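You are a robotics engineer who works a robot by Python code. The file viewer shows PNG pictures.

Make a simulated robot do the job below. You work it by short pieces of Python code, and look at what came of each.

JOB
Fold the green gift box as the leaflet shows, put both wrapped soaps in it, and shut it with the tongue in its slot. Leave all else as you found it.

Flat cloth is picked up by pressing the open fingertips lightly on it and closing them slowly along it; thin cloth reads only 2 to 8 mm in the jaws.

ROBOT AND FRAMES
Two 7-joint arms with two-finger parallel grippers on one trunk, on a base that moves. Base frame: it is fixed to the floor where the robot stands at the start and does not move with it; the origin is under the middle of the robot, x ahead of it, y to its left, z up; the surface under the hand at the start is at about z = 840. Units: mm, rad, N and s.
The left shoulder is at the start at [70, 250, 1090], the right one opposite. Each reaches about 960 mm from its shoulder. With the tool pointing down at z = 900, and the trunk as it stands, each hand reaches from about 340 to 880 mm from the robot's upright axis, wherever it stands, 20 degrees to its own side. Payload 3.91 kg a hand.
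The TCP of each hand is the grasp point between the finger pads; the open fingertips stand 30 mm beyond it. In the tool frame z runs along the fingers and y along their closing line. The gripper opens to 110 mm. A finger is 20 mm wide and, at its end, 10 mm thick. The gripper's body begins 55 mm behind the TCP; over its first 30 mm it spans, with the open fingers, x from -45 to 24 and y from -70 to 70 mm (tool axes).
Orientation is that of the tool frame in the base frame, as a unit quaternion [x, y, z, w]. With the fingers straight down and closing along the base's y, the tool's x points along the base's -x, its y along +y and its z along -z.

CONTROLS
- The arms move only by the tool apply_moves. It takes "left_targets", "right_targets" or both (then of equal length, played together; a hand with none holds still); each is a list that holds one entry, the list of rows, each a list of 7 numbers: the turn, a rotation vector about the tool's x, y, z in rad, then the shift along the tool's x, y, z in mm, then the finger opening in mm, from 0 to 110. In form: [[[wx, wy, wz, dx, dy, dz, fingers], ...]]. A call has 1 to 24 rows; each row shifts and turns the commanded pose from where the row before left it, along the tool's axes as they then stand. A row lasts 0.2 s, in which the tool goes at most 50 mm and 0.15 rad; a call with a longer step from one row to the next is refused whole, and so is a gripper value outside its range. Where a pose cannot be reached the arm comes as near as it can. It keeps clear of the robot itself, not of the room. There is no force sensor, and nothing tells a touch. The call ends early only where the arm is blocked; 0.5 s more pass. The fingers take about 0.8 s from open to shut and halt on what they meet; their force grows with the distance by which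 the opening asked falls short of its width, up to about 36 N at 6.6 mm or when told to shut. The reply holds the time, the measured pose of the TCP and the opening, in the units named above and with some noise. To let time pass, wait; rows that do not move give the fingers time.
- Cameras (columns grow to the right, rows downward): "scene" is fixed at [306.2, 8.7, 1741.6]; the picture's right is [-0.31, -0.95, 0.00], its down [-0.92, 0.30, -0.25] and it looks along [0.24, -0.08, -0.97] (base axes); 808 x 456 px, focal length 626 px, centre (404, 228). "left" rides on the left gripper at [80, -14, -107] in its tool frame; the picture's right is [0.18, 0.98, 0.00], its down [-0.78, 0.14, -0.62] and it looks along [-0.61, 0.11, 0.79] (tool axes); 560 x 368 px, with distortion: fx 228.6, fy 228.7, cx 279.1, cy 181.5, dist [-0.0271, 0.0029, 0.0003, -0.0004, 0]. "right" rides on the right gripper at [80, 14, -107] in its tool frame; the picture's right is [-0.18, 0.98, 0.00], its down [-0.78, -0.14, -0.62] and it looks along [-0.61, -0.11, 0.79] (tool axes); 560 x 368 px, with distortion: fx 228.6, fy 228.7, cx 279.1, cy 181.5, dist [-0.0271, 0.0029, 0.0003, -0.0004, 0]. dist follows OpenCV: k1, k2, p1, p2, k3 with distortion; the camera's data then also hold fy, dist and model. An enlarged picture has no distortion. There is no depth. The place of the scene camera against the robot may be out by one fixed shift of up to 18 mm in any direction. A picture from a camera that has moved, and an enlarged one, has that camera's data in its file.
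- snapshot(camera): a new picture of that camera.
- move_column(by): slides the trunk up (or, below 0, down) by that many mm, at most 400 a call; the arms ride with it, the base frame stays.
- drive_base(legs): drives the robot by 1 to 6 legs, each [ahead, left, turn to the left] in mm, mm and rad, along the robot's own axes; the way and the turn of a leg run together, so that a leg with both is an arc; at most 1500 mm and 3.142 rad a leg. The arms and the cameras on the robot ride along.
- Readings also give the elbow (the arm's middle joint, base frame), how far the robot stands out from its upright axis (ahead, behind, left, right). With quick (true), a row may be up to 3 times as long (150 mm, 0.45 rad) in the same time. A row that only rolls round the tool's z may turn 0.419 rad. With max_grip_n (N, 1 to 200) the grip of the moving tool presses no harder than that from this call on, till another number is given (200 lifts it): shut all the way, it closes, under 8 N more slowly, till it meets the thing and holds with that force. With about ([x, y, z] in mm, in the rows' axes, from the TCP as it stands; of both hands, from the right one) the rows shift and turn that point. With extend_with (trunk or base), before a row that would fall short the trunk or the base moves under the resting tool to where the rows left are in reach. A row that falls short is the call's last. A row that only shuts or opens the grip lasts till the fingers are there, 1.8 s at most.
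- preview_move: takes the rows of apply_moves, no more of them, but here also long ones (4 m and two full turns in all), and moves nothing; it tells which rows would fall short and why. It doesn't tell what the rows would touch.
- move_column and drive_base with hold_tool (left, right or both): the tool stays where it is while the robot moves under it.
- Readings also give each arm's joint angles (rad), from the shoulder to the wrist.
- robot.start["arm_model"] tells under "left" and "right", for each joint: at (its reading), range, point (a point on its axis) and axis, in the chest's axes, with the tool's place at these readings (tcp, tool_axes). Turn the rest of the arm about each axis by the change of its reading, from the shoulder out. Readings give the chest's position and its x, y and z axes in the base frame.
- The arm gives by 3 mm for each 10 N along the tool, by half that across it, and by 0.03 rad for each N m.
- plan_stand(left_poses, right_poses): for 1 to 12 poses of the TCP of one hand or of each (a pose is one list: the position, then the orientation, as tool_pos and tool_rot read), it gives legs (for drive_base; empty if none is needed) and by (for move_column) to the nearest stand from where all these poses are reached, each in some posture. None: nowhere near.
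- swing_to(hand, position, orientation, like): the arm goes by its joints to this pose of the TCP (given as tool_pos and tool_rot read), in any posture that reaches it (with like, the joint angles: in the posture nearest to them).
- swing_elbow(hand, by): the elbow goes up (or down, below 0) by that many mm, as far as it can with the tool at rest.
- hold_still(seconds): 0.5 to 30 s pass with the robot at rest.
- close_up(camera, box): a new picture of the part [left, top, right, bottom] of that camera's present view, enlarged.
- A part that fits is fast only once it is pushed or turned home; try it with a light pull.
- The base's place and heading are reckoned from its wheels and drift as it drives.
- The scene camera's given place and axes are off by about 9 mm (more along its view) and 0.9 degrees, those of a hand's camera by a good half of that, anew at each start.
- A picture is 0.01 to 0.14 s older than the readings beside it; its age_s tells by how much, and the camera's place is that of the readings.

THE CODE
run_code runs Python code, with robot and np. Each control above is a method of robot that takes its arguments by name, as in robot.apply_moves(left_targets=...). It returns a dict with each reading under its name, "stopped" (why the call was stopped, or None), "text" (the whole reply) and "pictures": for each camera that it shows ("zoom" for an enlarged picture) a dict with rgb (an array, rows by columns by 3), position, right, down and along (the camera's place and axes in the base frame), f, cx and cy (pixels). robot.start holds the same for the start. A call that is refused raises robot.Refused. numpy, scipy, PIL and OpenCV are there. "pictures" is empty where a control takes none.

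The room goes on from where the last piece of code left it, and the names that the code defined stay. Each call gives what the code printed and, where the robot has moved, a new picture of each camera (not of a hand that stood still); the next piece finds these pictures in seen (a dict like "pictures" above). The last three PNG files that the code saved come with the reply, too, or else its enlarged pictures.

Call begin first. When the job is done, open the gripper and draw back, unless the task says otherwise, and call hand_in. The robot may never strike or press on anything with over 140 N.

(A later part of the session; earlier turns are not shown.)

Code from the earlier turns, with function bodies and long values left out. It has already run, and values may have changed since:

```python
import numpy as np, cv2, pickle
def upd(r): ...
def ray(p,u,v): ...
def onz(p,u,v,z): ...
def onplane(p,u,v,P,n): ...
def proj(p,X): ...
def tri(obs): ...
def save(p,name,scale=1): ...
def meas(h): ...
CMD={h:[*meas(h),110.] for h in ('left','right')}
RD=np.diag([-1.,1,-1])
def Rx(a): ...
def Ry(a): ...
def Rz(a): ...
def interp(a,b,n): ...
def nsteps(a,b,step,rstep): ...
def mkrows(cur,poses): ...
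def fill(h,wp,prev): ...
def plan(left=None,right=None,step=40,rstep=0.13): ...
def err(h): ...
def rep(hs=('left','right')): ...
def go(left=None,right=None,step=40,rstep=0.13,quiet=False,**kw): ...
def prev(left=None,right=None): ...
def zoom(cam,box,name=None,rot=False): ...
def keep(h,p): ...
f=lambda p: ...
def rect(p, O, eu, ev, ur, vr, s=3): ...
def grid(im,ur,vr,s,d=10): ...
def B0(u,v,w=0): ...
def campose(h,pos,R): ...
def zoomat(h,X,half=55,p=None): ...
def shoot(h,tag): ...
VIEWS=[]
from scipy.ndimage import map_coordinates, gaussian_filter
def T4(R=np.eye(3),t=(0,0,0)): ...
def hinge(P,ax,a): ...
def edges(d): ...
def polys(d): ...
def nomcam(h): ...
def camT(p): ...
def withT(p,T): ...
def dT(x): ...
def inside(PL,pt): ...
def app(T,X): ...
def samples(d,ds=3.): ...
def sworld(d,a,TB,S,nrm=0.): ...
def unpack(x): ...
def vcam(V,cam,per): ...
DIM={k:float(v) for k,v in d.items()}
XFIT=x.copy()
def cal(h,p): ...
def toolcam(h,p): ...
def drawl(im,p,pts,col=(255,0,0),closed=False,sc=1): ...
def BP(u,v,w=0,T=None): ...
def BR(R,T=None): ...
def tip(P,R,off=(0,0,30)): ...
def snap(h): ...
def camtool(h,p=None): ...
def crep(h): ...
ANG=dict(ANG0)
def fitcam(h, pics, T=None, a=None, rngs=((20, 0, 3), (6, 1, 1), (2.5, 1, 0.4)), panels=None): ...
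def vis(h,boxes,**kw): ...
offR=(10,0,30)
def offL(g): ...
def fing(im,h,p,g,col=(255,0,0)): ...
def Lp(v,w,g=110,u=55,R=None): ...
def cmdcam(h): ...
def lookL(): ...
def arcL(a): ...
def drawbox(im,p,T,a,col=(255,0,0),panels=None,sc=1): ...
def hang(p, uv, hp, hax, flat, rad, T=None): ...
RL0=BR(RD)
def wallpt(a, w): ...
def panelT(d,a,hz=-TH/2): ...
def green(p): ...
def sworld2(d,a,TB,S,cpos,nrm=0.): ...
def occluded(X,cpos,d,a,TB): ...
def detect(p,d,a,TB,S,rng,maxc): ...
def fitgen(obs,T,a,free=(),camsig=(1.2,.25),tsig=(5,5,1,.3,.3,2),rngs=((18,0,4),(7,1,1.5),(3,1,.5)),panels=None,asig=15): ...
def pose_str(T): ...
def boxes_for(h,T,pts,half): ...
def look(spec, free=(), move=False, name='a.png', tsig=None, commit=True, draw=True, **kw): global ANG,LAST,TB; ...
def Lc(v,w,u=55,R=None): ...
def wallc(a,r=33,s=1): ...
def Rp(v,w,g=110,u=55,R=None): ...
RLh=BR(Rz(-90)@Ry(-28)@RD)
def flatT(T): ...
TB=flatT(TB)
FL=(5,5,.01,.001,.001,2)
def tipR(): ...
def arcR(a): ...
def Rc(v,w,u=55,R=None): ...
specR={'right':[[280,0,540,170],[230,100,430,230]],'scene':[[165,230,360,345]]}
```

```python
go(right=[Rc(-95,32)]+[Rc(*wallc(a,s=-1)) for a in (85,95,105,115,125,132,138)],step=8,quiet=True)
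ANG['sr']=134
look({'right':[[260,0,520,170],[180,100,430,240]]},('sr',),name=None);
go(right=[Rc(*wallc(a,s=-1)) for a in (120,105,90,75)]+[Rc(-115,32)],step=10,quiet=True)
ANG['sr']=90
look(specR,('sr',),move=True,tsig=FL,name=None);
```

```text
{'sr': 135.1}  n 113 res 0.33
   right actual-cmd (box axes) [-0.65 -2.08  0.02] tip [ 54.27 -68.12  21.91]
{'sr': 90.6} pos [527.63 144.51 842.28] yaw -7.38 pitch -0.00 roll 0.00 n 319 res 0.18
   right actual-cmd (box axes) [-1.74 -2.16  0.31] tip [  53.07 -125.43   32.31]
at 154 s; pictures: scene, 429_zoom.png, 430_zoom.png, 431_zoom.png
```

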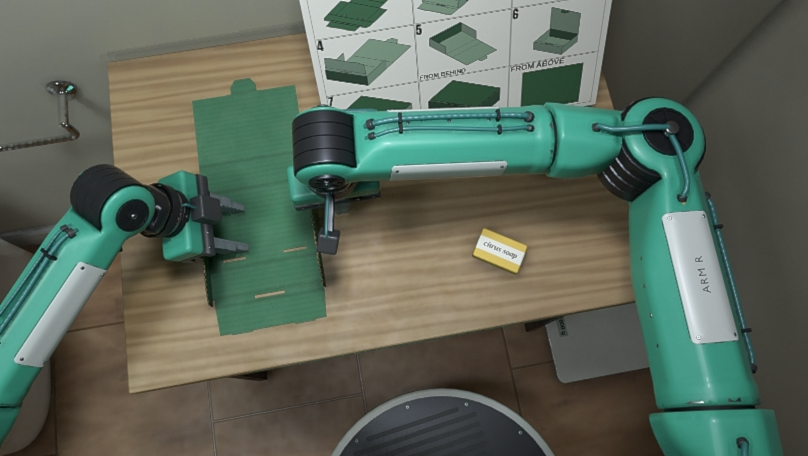

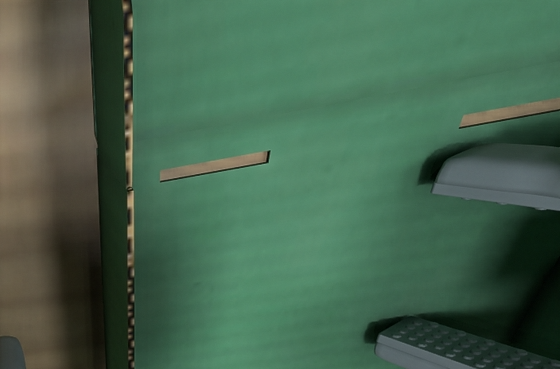

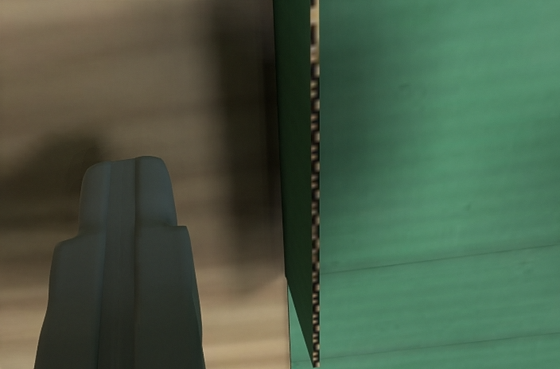

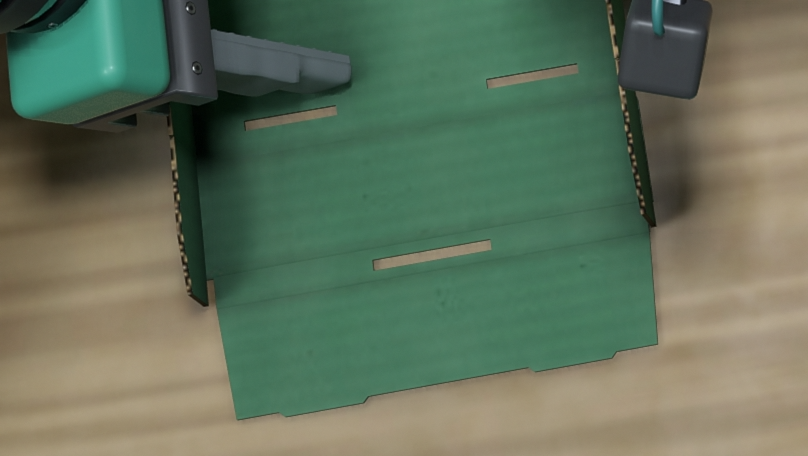

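```python
def earc(phi,s,r=38):
    a=np.radians(phi); d=np.array([-np.cos(a),-s*np.sin(a)]); n=np.array([-np.sin(a),s*np.cos(a)])
    return np.array([0.5,s*81.5])+r*d+n*(0.75+10*abs(n).sum())
OFF={'right':np.array([-1.0,-2.2,0]),'left':np.array([-0.4,0,2.0])}
def C(h,u,v,w,R=None,g=0,off=(0,0,30)):
    R=BR(RD) if R is None else R
    return (tip(BP(*(np.array([u,v,w])-OFF[h])),R,off),R,g)
go(right=[C('right',-38,-120,30),C('right',-38,-100,14)],step=25,quiet=True)
go(right=[C('right',*earc(a,-1),14) for a in (0,10,20,30,40,50,60,70,80,90)],step=10,quiet=True)
ANG['er']=90
specE={'right':[[200,30,460,200]],'left':[[60,60,320,230]],'scene':[[165,230,360,345]]}
look(specE,('sr','er'),move=True,tsig=FL);
```

```text
{'sr': 91.1, 'er': 82.8} pos [527.67 144.36 842.28] yaw -7.38 pitch -0.00 roll -0.00 n 236 res 0.13
   right actual-cmd (box axes) [-0.79 -0.48 -0.42] tip [-10.18 -41.71  13.58]
   left actual-cmd (box axes) [-1.15 -1.63  6.2 ] tip [53.22 24.11  2.56]
at 158 s; pictures: scene, right, a.png
```

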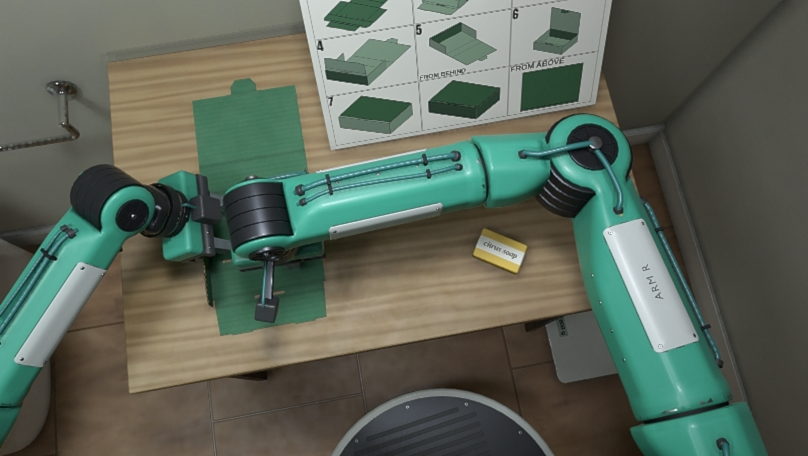

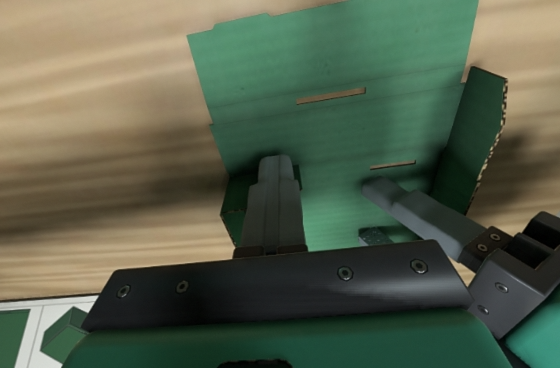

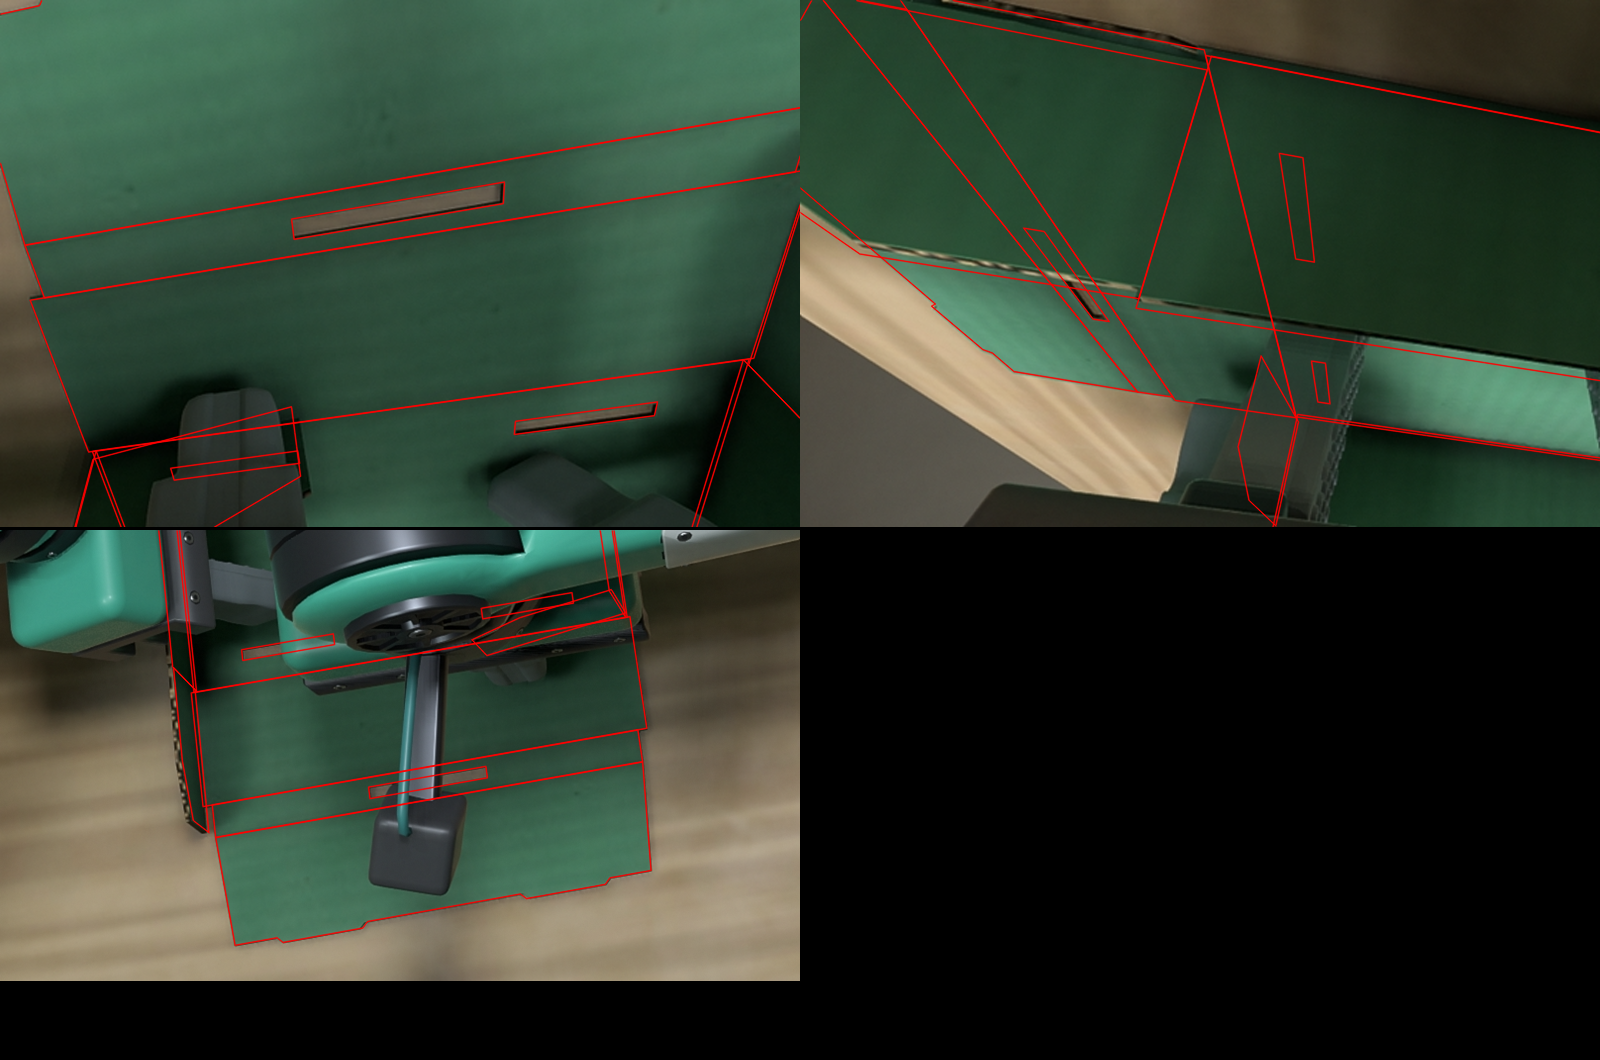

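```python
go(right=[C('right',*earc(a,-1),14) for a in (98,106,114,122,130,136)],step=10,quiet=True)
zoom('right',[160,60,420,230],'b.png')
go(right=[C('right',*earc(a,-1),14) for a in (125,110,95,80,65)]+[C('right',-45,-60,20),C('right',-30,-130,70)],step=15,quiet=True)
ANG['er']=92;ANG['sr']=90.6
specE={'right':[[280,40,520,200]],'scene':[[165,230,360,345],[255,215,345,275]]}
look(specE,('sr','er','sl'),move=True,tsig=FL);
```

```text
{'sr': 87.9, 'er': 86.7, 'sl': 94.3} pos [527.55 144.35 842.28] yaw -7.39 pitch -0.00 roll 0.00 n 294 res 0.13
   right actual-cmd (box axes) [-0.82 -2.65  0.27] tip [ -29.73 -130.48   70.27]
at 163 s; pictures: scene, right, b.png, a.png
```

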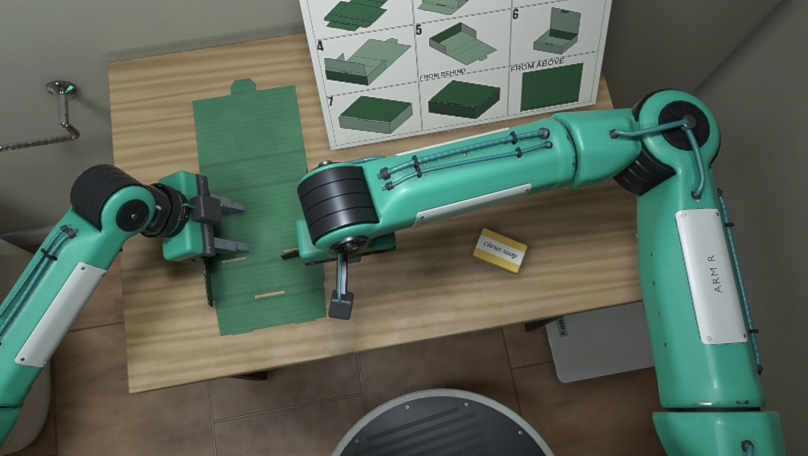

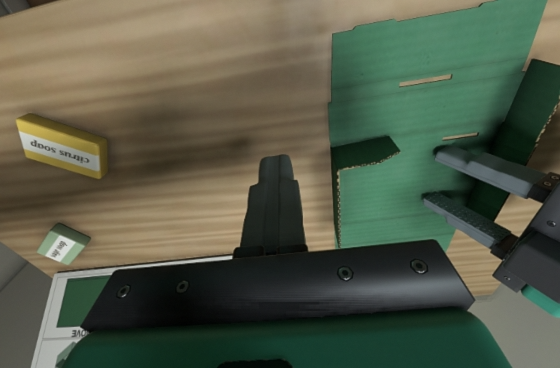

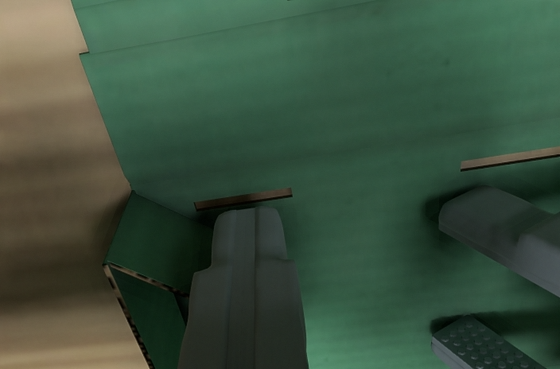

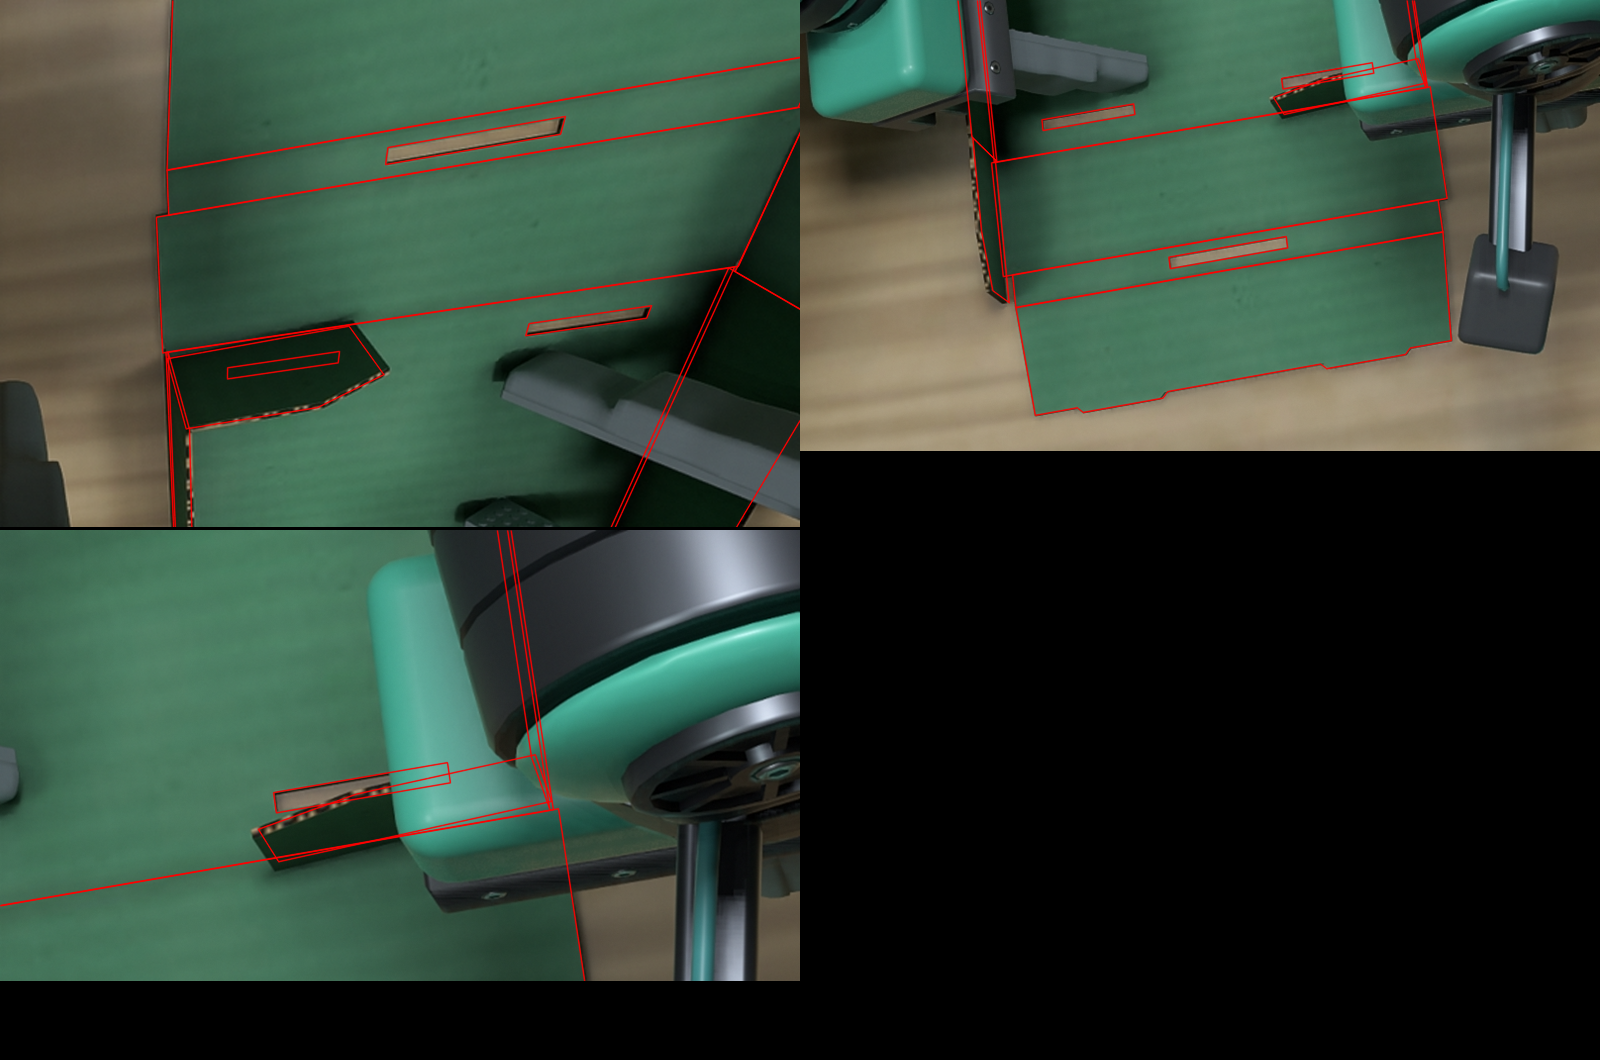

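```python
go(right=[C('right',-35,-55,60),C('right',-25,-45,14)],step=25,quiet=True)
go(right=[C('right',*earc(a,-1),14) for a in (85,98,110,120,130,137,142)],step=10,quiet=True)
go(right=[C('right',*earc(a,-1),14) for a in (125,110,95,80,65)]+[C('right',-45,-60,20),C('right',-30,-150,70)],step=15,quiet=True)
ANG['er']=93
look(specE,('sr','er','sl'),move=True,tsig=FL);
```

```text
{'sr': 86.6, 'er': 91.7, 'sl': 94.5} pos [527.54 144.29 842.28] yaw -7.30 pitch -0.00 roll -0.00 n 311 res 0.18
   right actual-cmd (box axes) [-1.72 -1.82 -1.28] tip [ -31.01 -149.53   68.72]
at 170 s; pictures: scene, right, a.png
```

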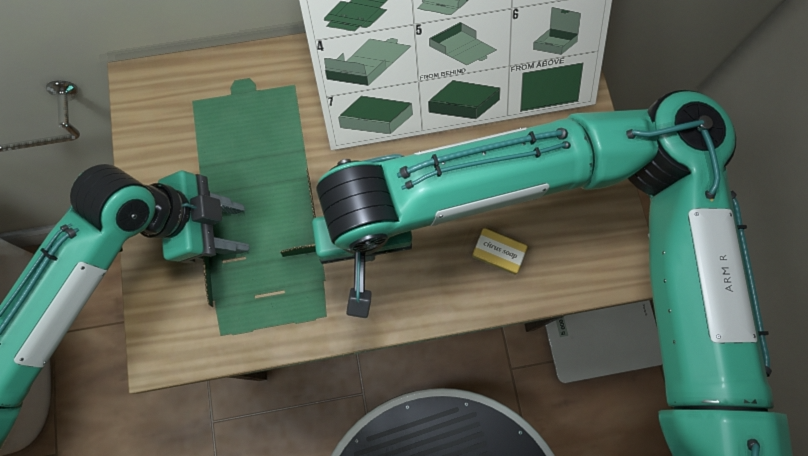

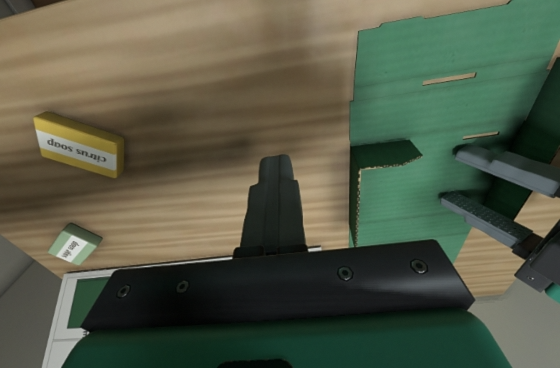

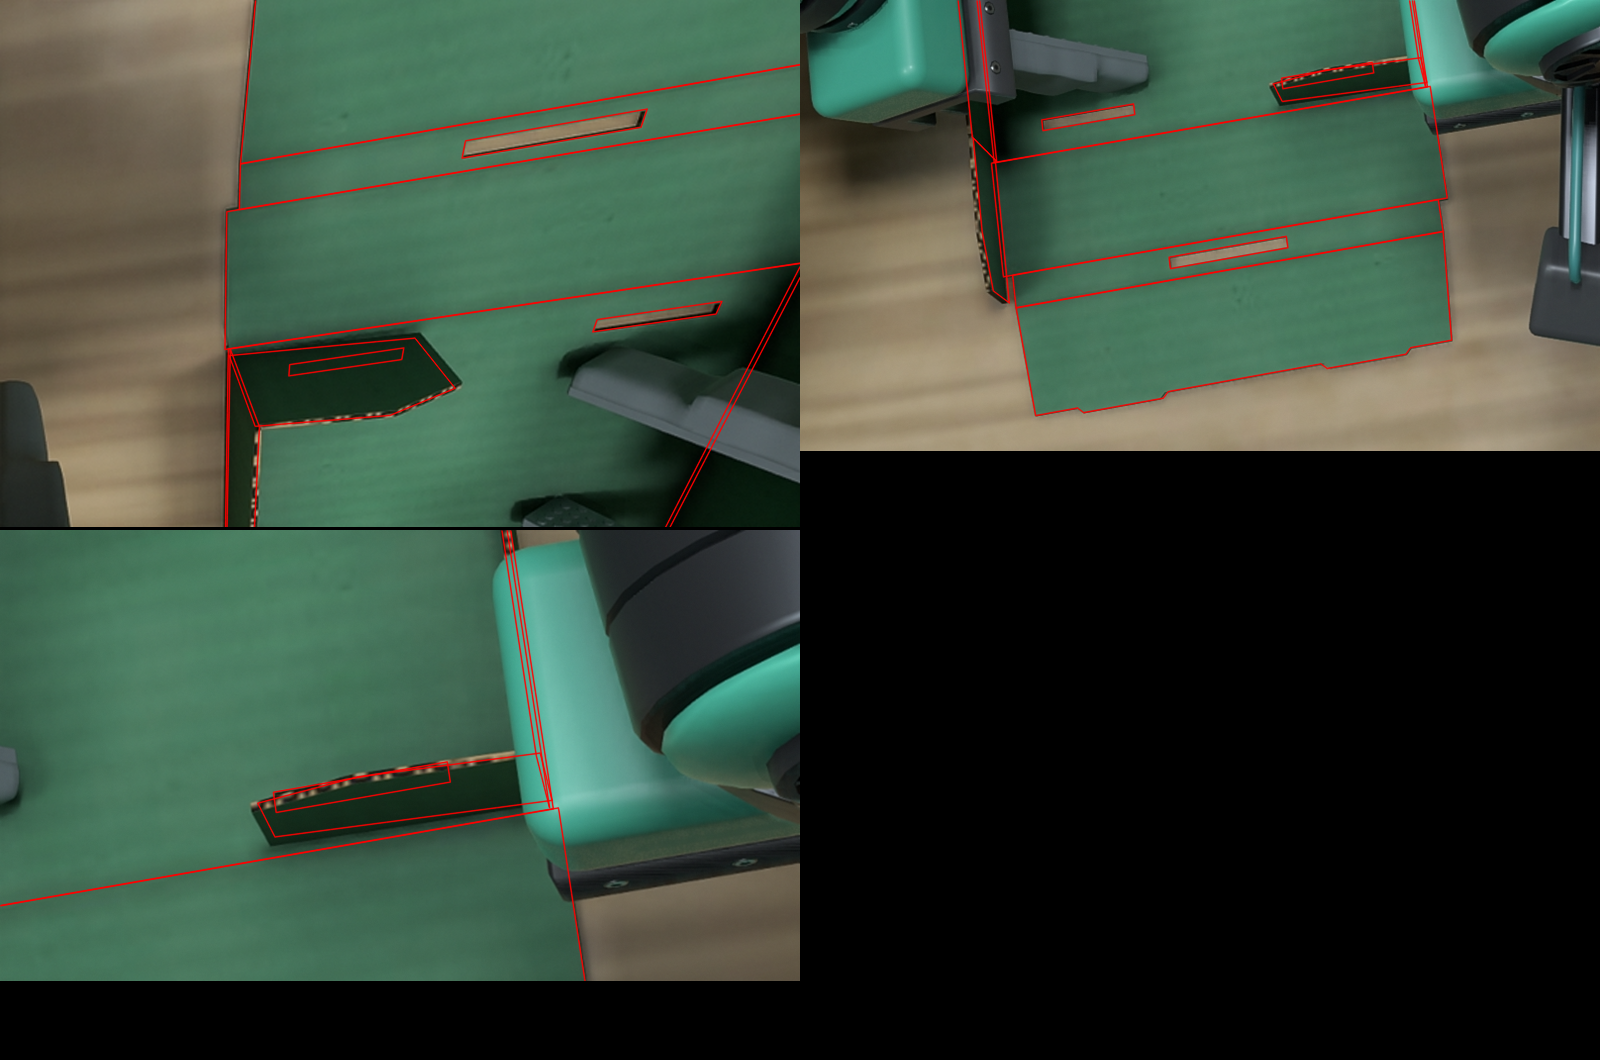

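```python
go(left=[(tip(BP(55,35,10),RLh,offR),RLh,50)],step=8,quiet=True)
go(left=[(tip(BP(50,45,90),RLh,offR),RLh,50),C('left',-10,125,90)],quiet=True)
RR=BR(Rz(90)@Ry(-28)@RD)
go(right=[C('right',20,-110,110),(tip(BP(65,-45,100),RR,offR),RR,50),(tip(BP(65,-35,6),RR,offR),RR,50)],quiet=True)
go(right=[(tip(BP(65,-35,-4.5),RR,offR),RR,50)],step=3,quiet=True)
go(left=[C('left',-38,115,50),C('left',-38,100,16)],step=25,quiet=True)
look({'left':[[20,30,280,200]],'scene':[[165,230,360,345]]},('sr','er','sl','el'),move=True,tsig=FL);
```

```text
{'sr': 87.7, 'er': 92.6, 'sl': 95.1, 'el': -1.4} pos [527.64 144.17 842.28] yaw -7.37 pitch -0.00 roll -0.00 n 317 res 0.17
   left actual-cmd (box axes) [-0.98 -0.09  2.18] tip [-38.83 100.1   16.18]
at 182 s; pictures: scene, right, left, a.png
```

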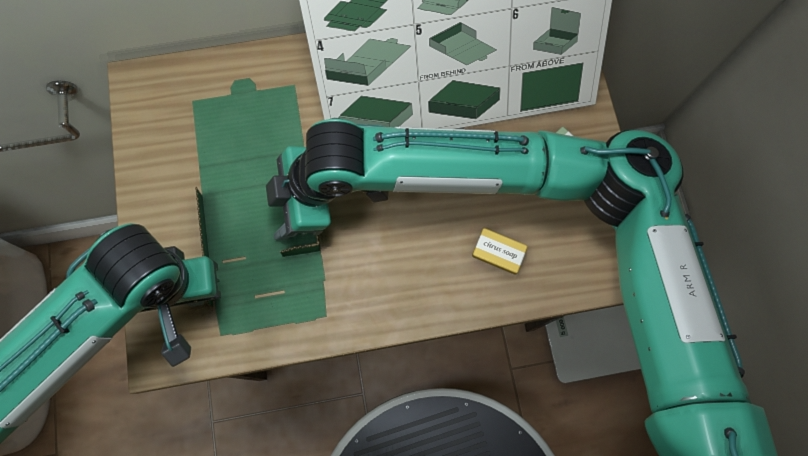

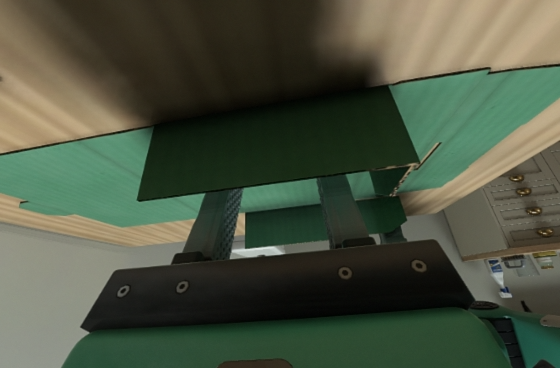

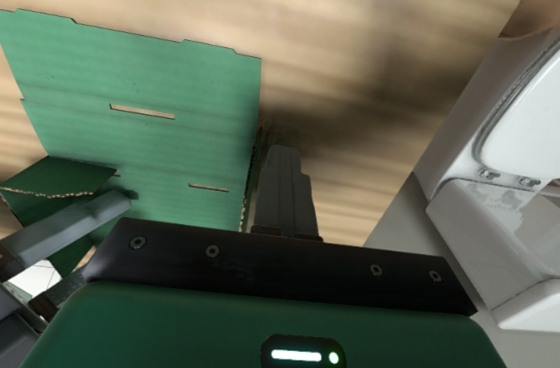

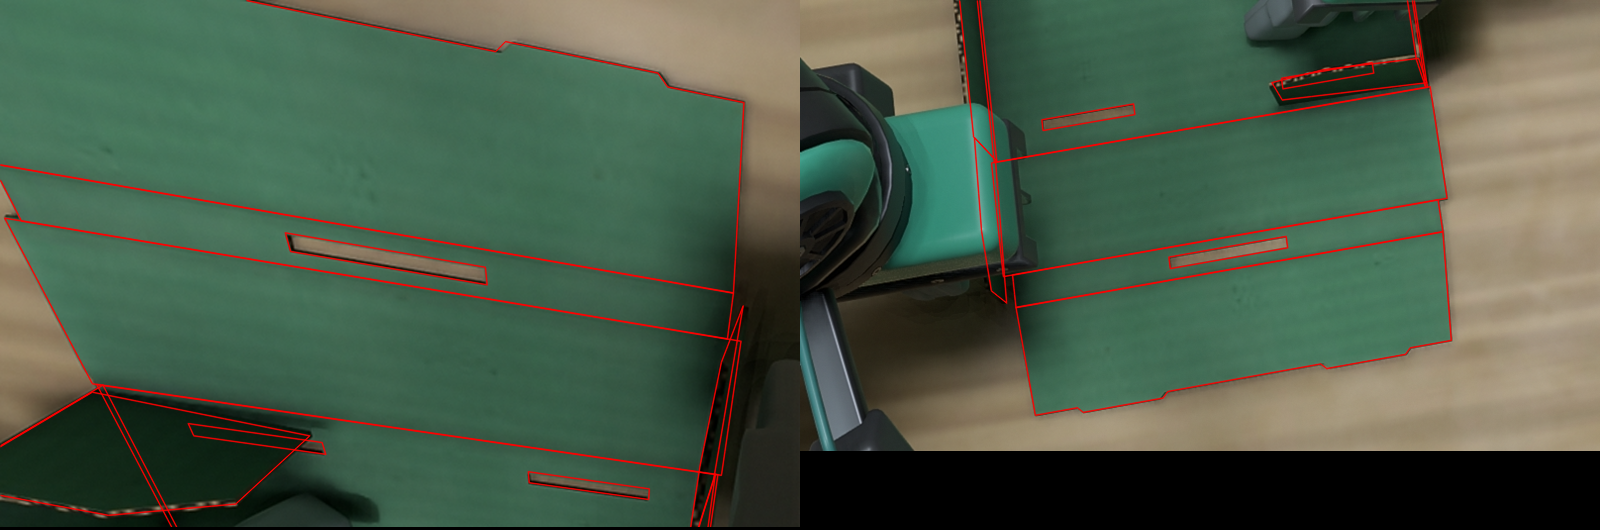

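```python
go(left=[C('left',-38,96,10)]+[C('left',*earc(a,1),10+a/20) for a in (0,10,20,30,40,50,60,70,80,90)],step=10,quiet=True)
zoom('left',[160,60,420,230],'a.png')
go(left=[C('left',*earc(a,1),10+a/20) for a in (96,102,108,114,120)],step=10)
zoom('left',[160,60,420,230],'b.png');zoom('right',[300,130,450,230],'c.png')
```

```text
left pos [540.9 184.9 887.4] err [0.58 0.64 1.12] rot err [0.13 0.22 0.04] open 0.0 q [1.388, 0.757, -1.367, 1.932, 1.471, -1.691, 1.026]
at 186 s; pictures: scene, left, a.png, b.png, c.png
```

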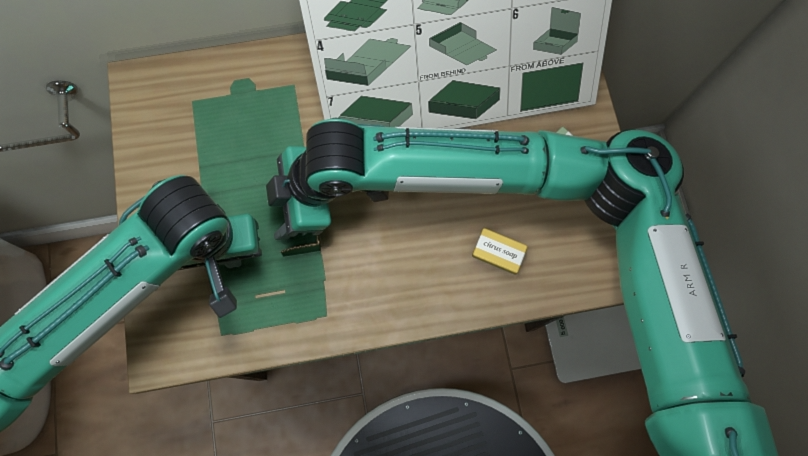

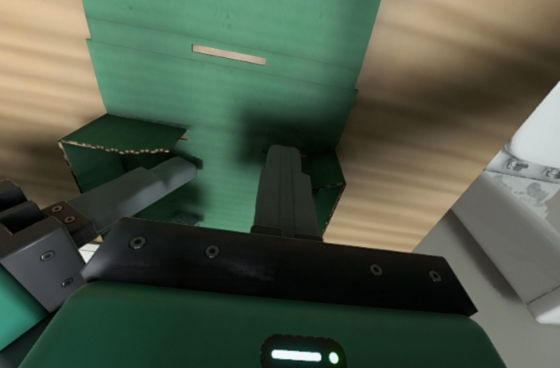

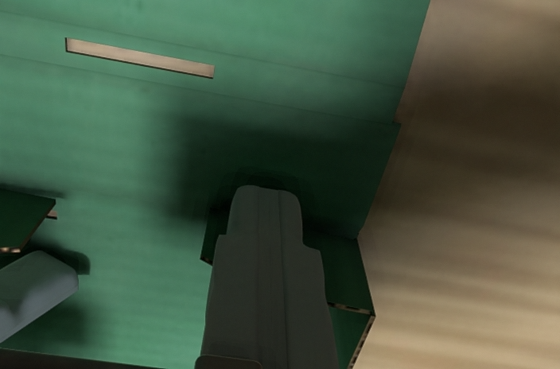

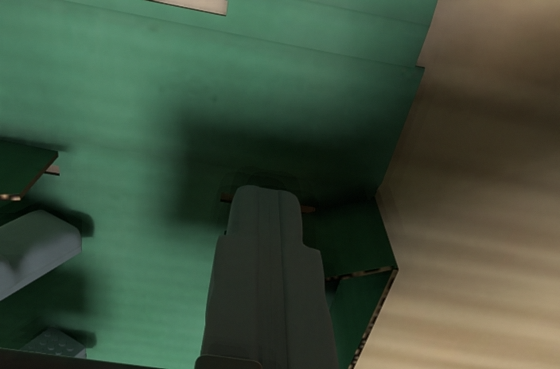

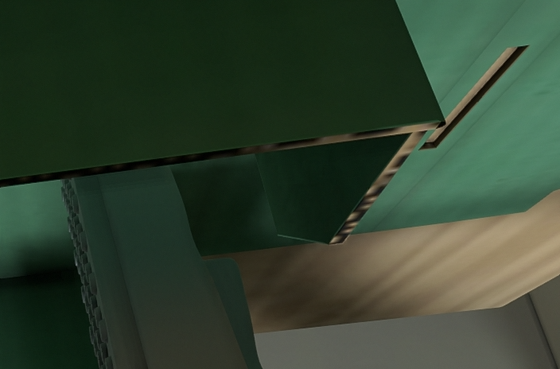

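```python
go(left=[C('left',*earc(a,1),16) for a in (127,134,141)],step=10,quiet=True)
go(left=[C('left',*earc(a,1),16) for a in (125,110,95,80,65)]+[C('left',-45,60,20),C('left',-30,150,70)],step=15,quiet=True)
ANG['el']=93;ANG['sl']=92
specE={'left':[[20,40,260,200]],'scene':[[165,230,360,345],[190,225,280,285]]}
look(specE,('sr','er','sl','el'),move=True,tsig=FL);
```

```text
{'sr': 87.6, 'er': 91.8, 'sl': 89.5, 'el': 92.5} pos [527.84 143.59 842.28] yaw -7.14 pitch -0.00 roll -0.00 n 352 res 0.23
   left actual-cmd (box axes) [-0.76  0.8   2.17] tip [-29.96 151.6   70.17]
at 190 s; pictures: scene, left, a.png
```

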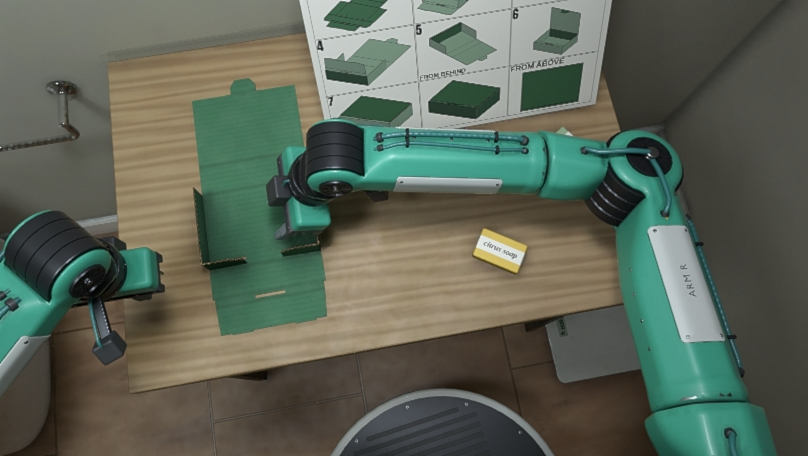

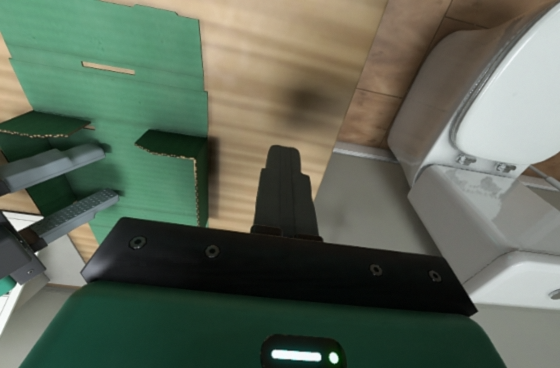

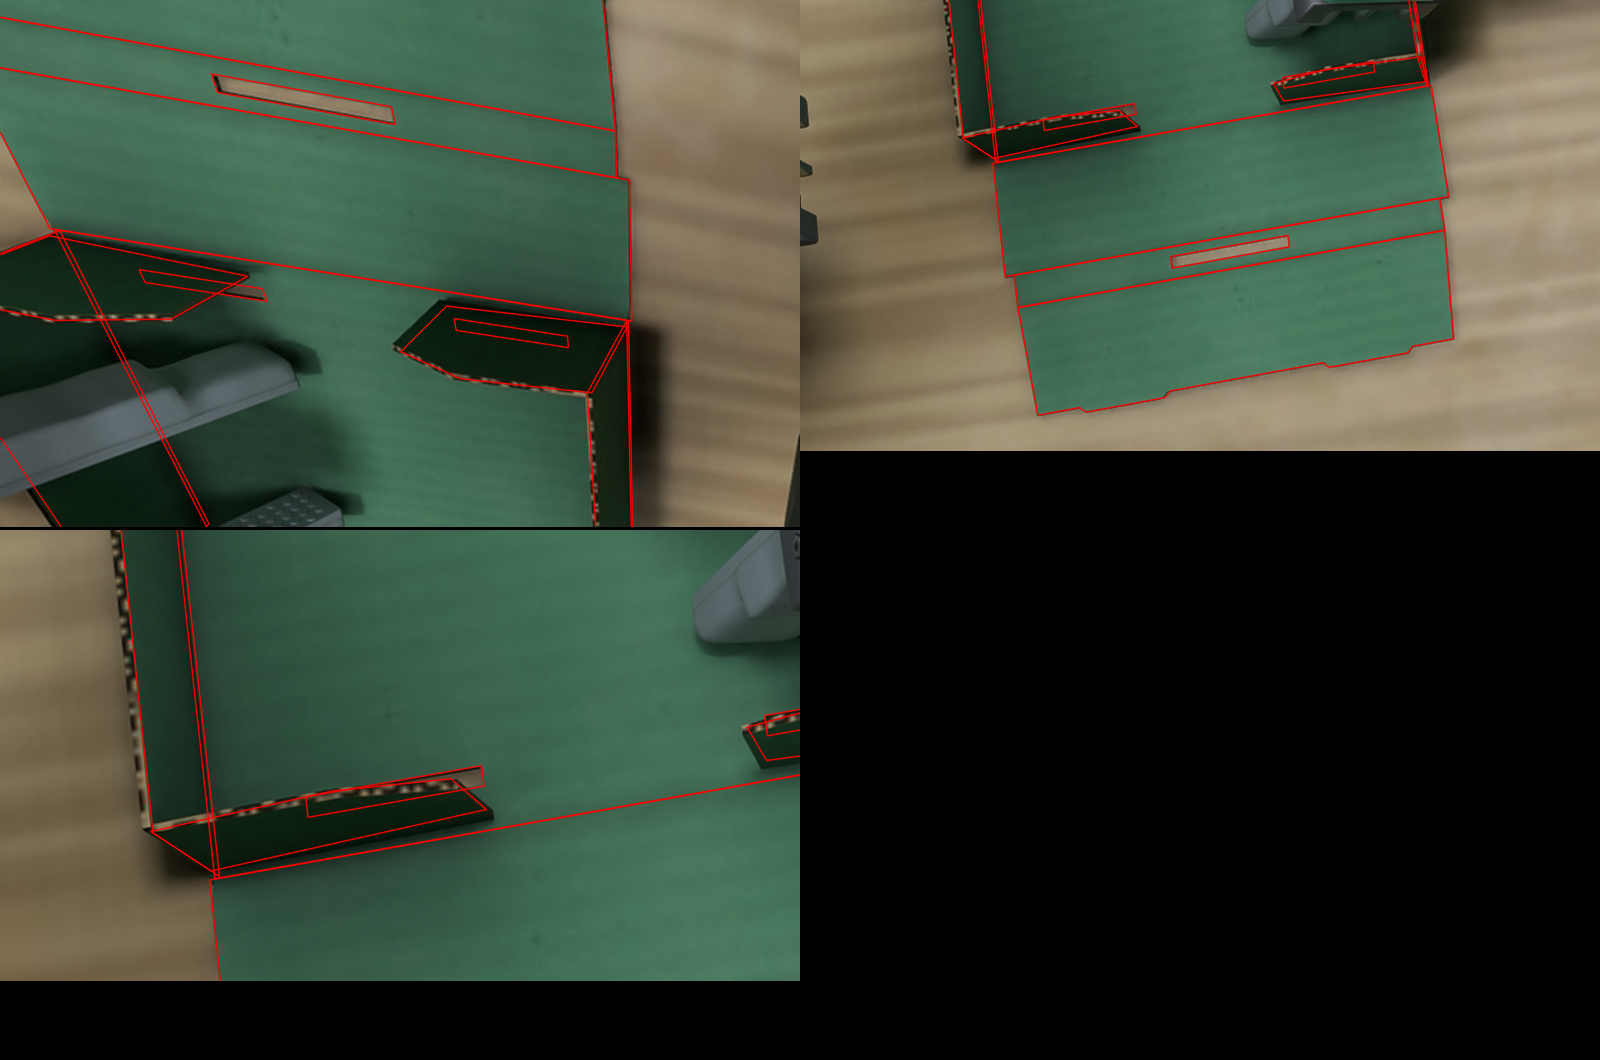

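```python
TBf,camf,df,af,perf=unpack(XFIT)
rows=[]
for V in VIEWS:
    if V['tag'] in ('S','R0','L0','R4','L4'):
        pc=vcam(V,camf,perf)
        us=np.arange(-100,305,0.25); vs=np.r_[np.arange(-75,-64,1.),np.arange(-18,18,1.),np.arange(64,75,1.)]
        U,Vv=np.meshgrid(us,vs,indexing='ij'); X=app(TBf,np.stack([U,Vv,0*U],-1).reshape(-1,3)); q=proj(pc,X)
        g=map_coordinates(np.array(V['p']['rgb'][...,1],float),[q[:,1],q[:,0]],order=1,cval=np.nan).reshape(U.shape)
        g[map_coordinates(V['p']['G'],[q[:,1],q[:,0]],order=1,cval=0).reshape(U.shape)<25]=np.nan
        import warnings
        with warnings.catch_warnings():
            warnings.simplefilter('ignore'); m=np.nanmedian(g,1)
        out=[]
        for u0 in (-55.5,-43.3,-1,119,163,277):
            k=abs(us-u0)<4
            if np.isfinite(m[k]).all():
                y=m[k]-np.polyval(np.polyfit(us[k][[0,1,-2,-1]],m[k][[0,1,-2,-1]],1),us[k]); w=np.clip(-y+0.5*y.min(),0,None); out.append('%.2f(%.0f)'%((us[k]*w).sum()/w.sum(),-y.min()))
            else: out.append('-')
        print(V['tag'],out)
def rect2(V,ur,vr,s):
    return grid(np.clip((rect(vcam(V,camf,perf),TBf[:3,3],TBf[:3,0],TBf[:3,1],ur,vr,s)-20.)*1.8,0,255).astype(np.uint8),ur,vr,s,5)
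VV=[V for V in VIEWS if V['tag']=='L0']; VR=[V for V in VIEWS if V['tag']=='R1']
save(np.hstack([rect2(VV[0],(-60,20),(55,105),10),rect2(VR[3],(100,180),(-105,-55),10)]),'a.png')
```

```text
L0 ['-54.98(12)', '-', '-1.00(5)', '-', '-', '-']
L0 ['-54.97(13)', '-44.74(19)', '-0.49(6)', '-', '-', '-']
L0 ['-', '-', '-', '119.44(13)', '164.08(11)', '-']
L0 ['-', '-', '-', '119.44(12)', '164.20(9)', '-']
L0 ['-', '-', '-', '-', '164.12(10)', '-']
L4 ['-', '-', '-0.88(9)', '-', '-', '-']
L4 ['-55.16(15)', '-42.67(11)', '-0.75(9)', '-', '-', '-']
L4 ['-', '-', '-', '119.31(12)', '164.00(10)', '-']
L4 ['-', '-', '-', '119.26(11)', '163.94(10)', '-']
L4 ['-', '-', '-', '-', '163.56(12)', '-']
S ['-55.03(14)', '-42.59(10)', '-0.84(9)', '-', '-', '-']
S ['-', '-', '-0.92(10)', '119.36(13)', '163.99(12)', '-']
S ['-', '-', '-', '119.30(13)', '164.02(12)', '277.64(8)']
R0 ['-55.09(10)', '-42.66(4)', '-0.86(5)', '-', '-', '-']
R0 ['-55.05(11)', '-42.67(6)', '-0.77(5)', '-', '-', '-']
R0 ['-', '-', '-', '119.31(13)', '163.93(11)', '-']
R0 ['-', '-', '-', '119.34(12)', '163.99(10)', '-']
R0 ['-', '-', '-', '119.18(12)', '164.05(10)', '-']
R4 ['-54.90(13)', '-44.25(15)', '-0.75(7)', '-', '-', '-']
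R4 ['-54.89(13)', '-44.53(18)', '-0.79(7)', '-', '-', '-']
R4 ['-', '-', '-', '119.33(9)', '164.19(10)', '-']
R4 ['-', '-', '-', '119.41(8)', '164.20(9)', '-']
at 190 s; pictures: a.png
```

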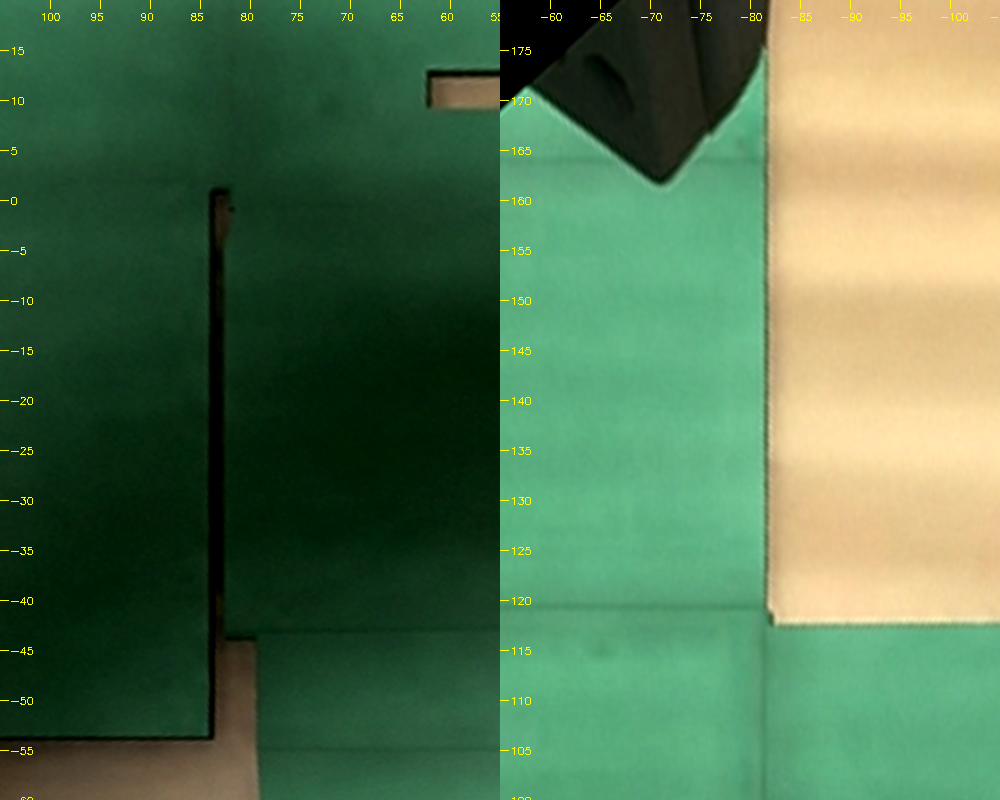

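```python
DIM.update(D=120.1,us0=2.0,us1=118.2,ec=32.8,Le=52.7,Hf=41.85,Wt=12.35,Hi=40.8,s0=9.74,s1=13.9,q0=4.2,q1=8.55,Hb=44.7,Ll=113.3)
TB=TB@T4(t=(-0.8,0,0)); SS=samples(DIM,3.)
go(right=[(CMD['right'][0]+[0,0,-1.2],)],quiet=True)
RF=BR(Ry(-1.4)@Rz(-90)@RD)
def Fp(u,w,g=90,v=8,R=None):
    R=RF if R is None else R
    return (tip(BP(u,v,w),R,(0,-g/2,30)),R,g)
go(left=[(tip(BP(-70,90,80),RF),RF,90),Fp(-103,70),Fp(-102,8)],quiet=True)
go(left=[Fp(-101,-4)],step=4)
specF={'left':[[60,0,320,170],[250,0,510,170],[120,100,330,240]],'scene':[[165,230,360,345],[165,70,360,215]]}
def tipF():
    T=np.linalg.inv(TB)@LAST['leftT']; g=CMD['left'][2]/2; print('   pad',app(T,np.array([0,-g,30.])),'other',app(T,np.array([0,g,30.])))
look(specF,('i',),move=True,tsig=FL);tipF()
```

```text
left pos [471.  158.2 870.8] err [-0.74 -0.48  1.43] rot err [0.02 0.18 0.09] open 89.6 q [1.367, 0.77, -1.391, 2.145, 1.445, -1.674, -0.339]
{'i': 0.1} pos [526.93 144.11 842.28] yaw -7.17 pitch -0.00 roll -0.00 n 409 res 0.13
   left actual-cmd (box axes) [-2.67 -0.48  1.85] tip [-58.52   7.    -1.05]
   pad [-103.51    6.99   -2.13] other [-13.54   7.     0.04]
at 195 s; pictures: scene, left, a.png
```

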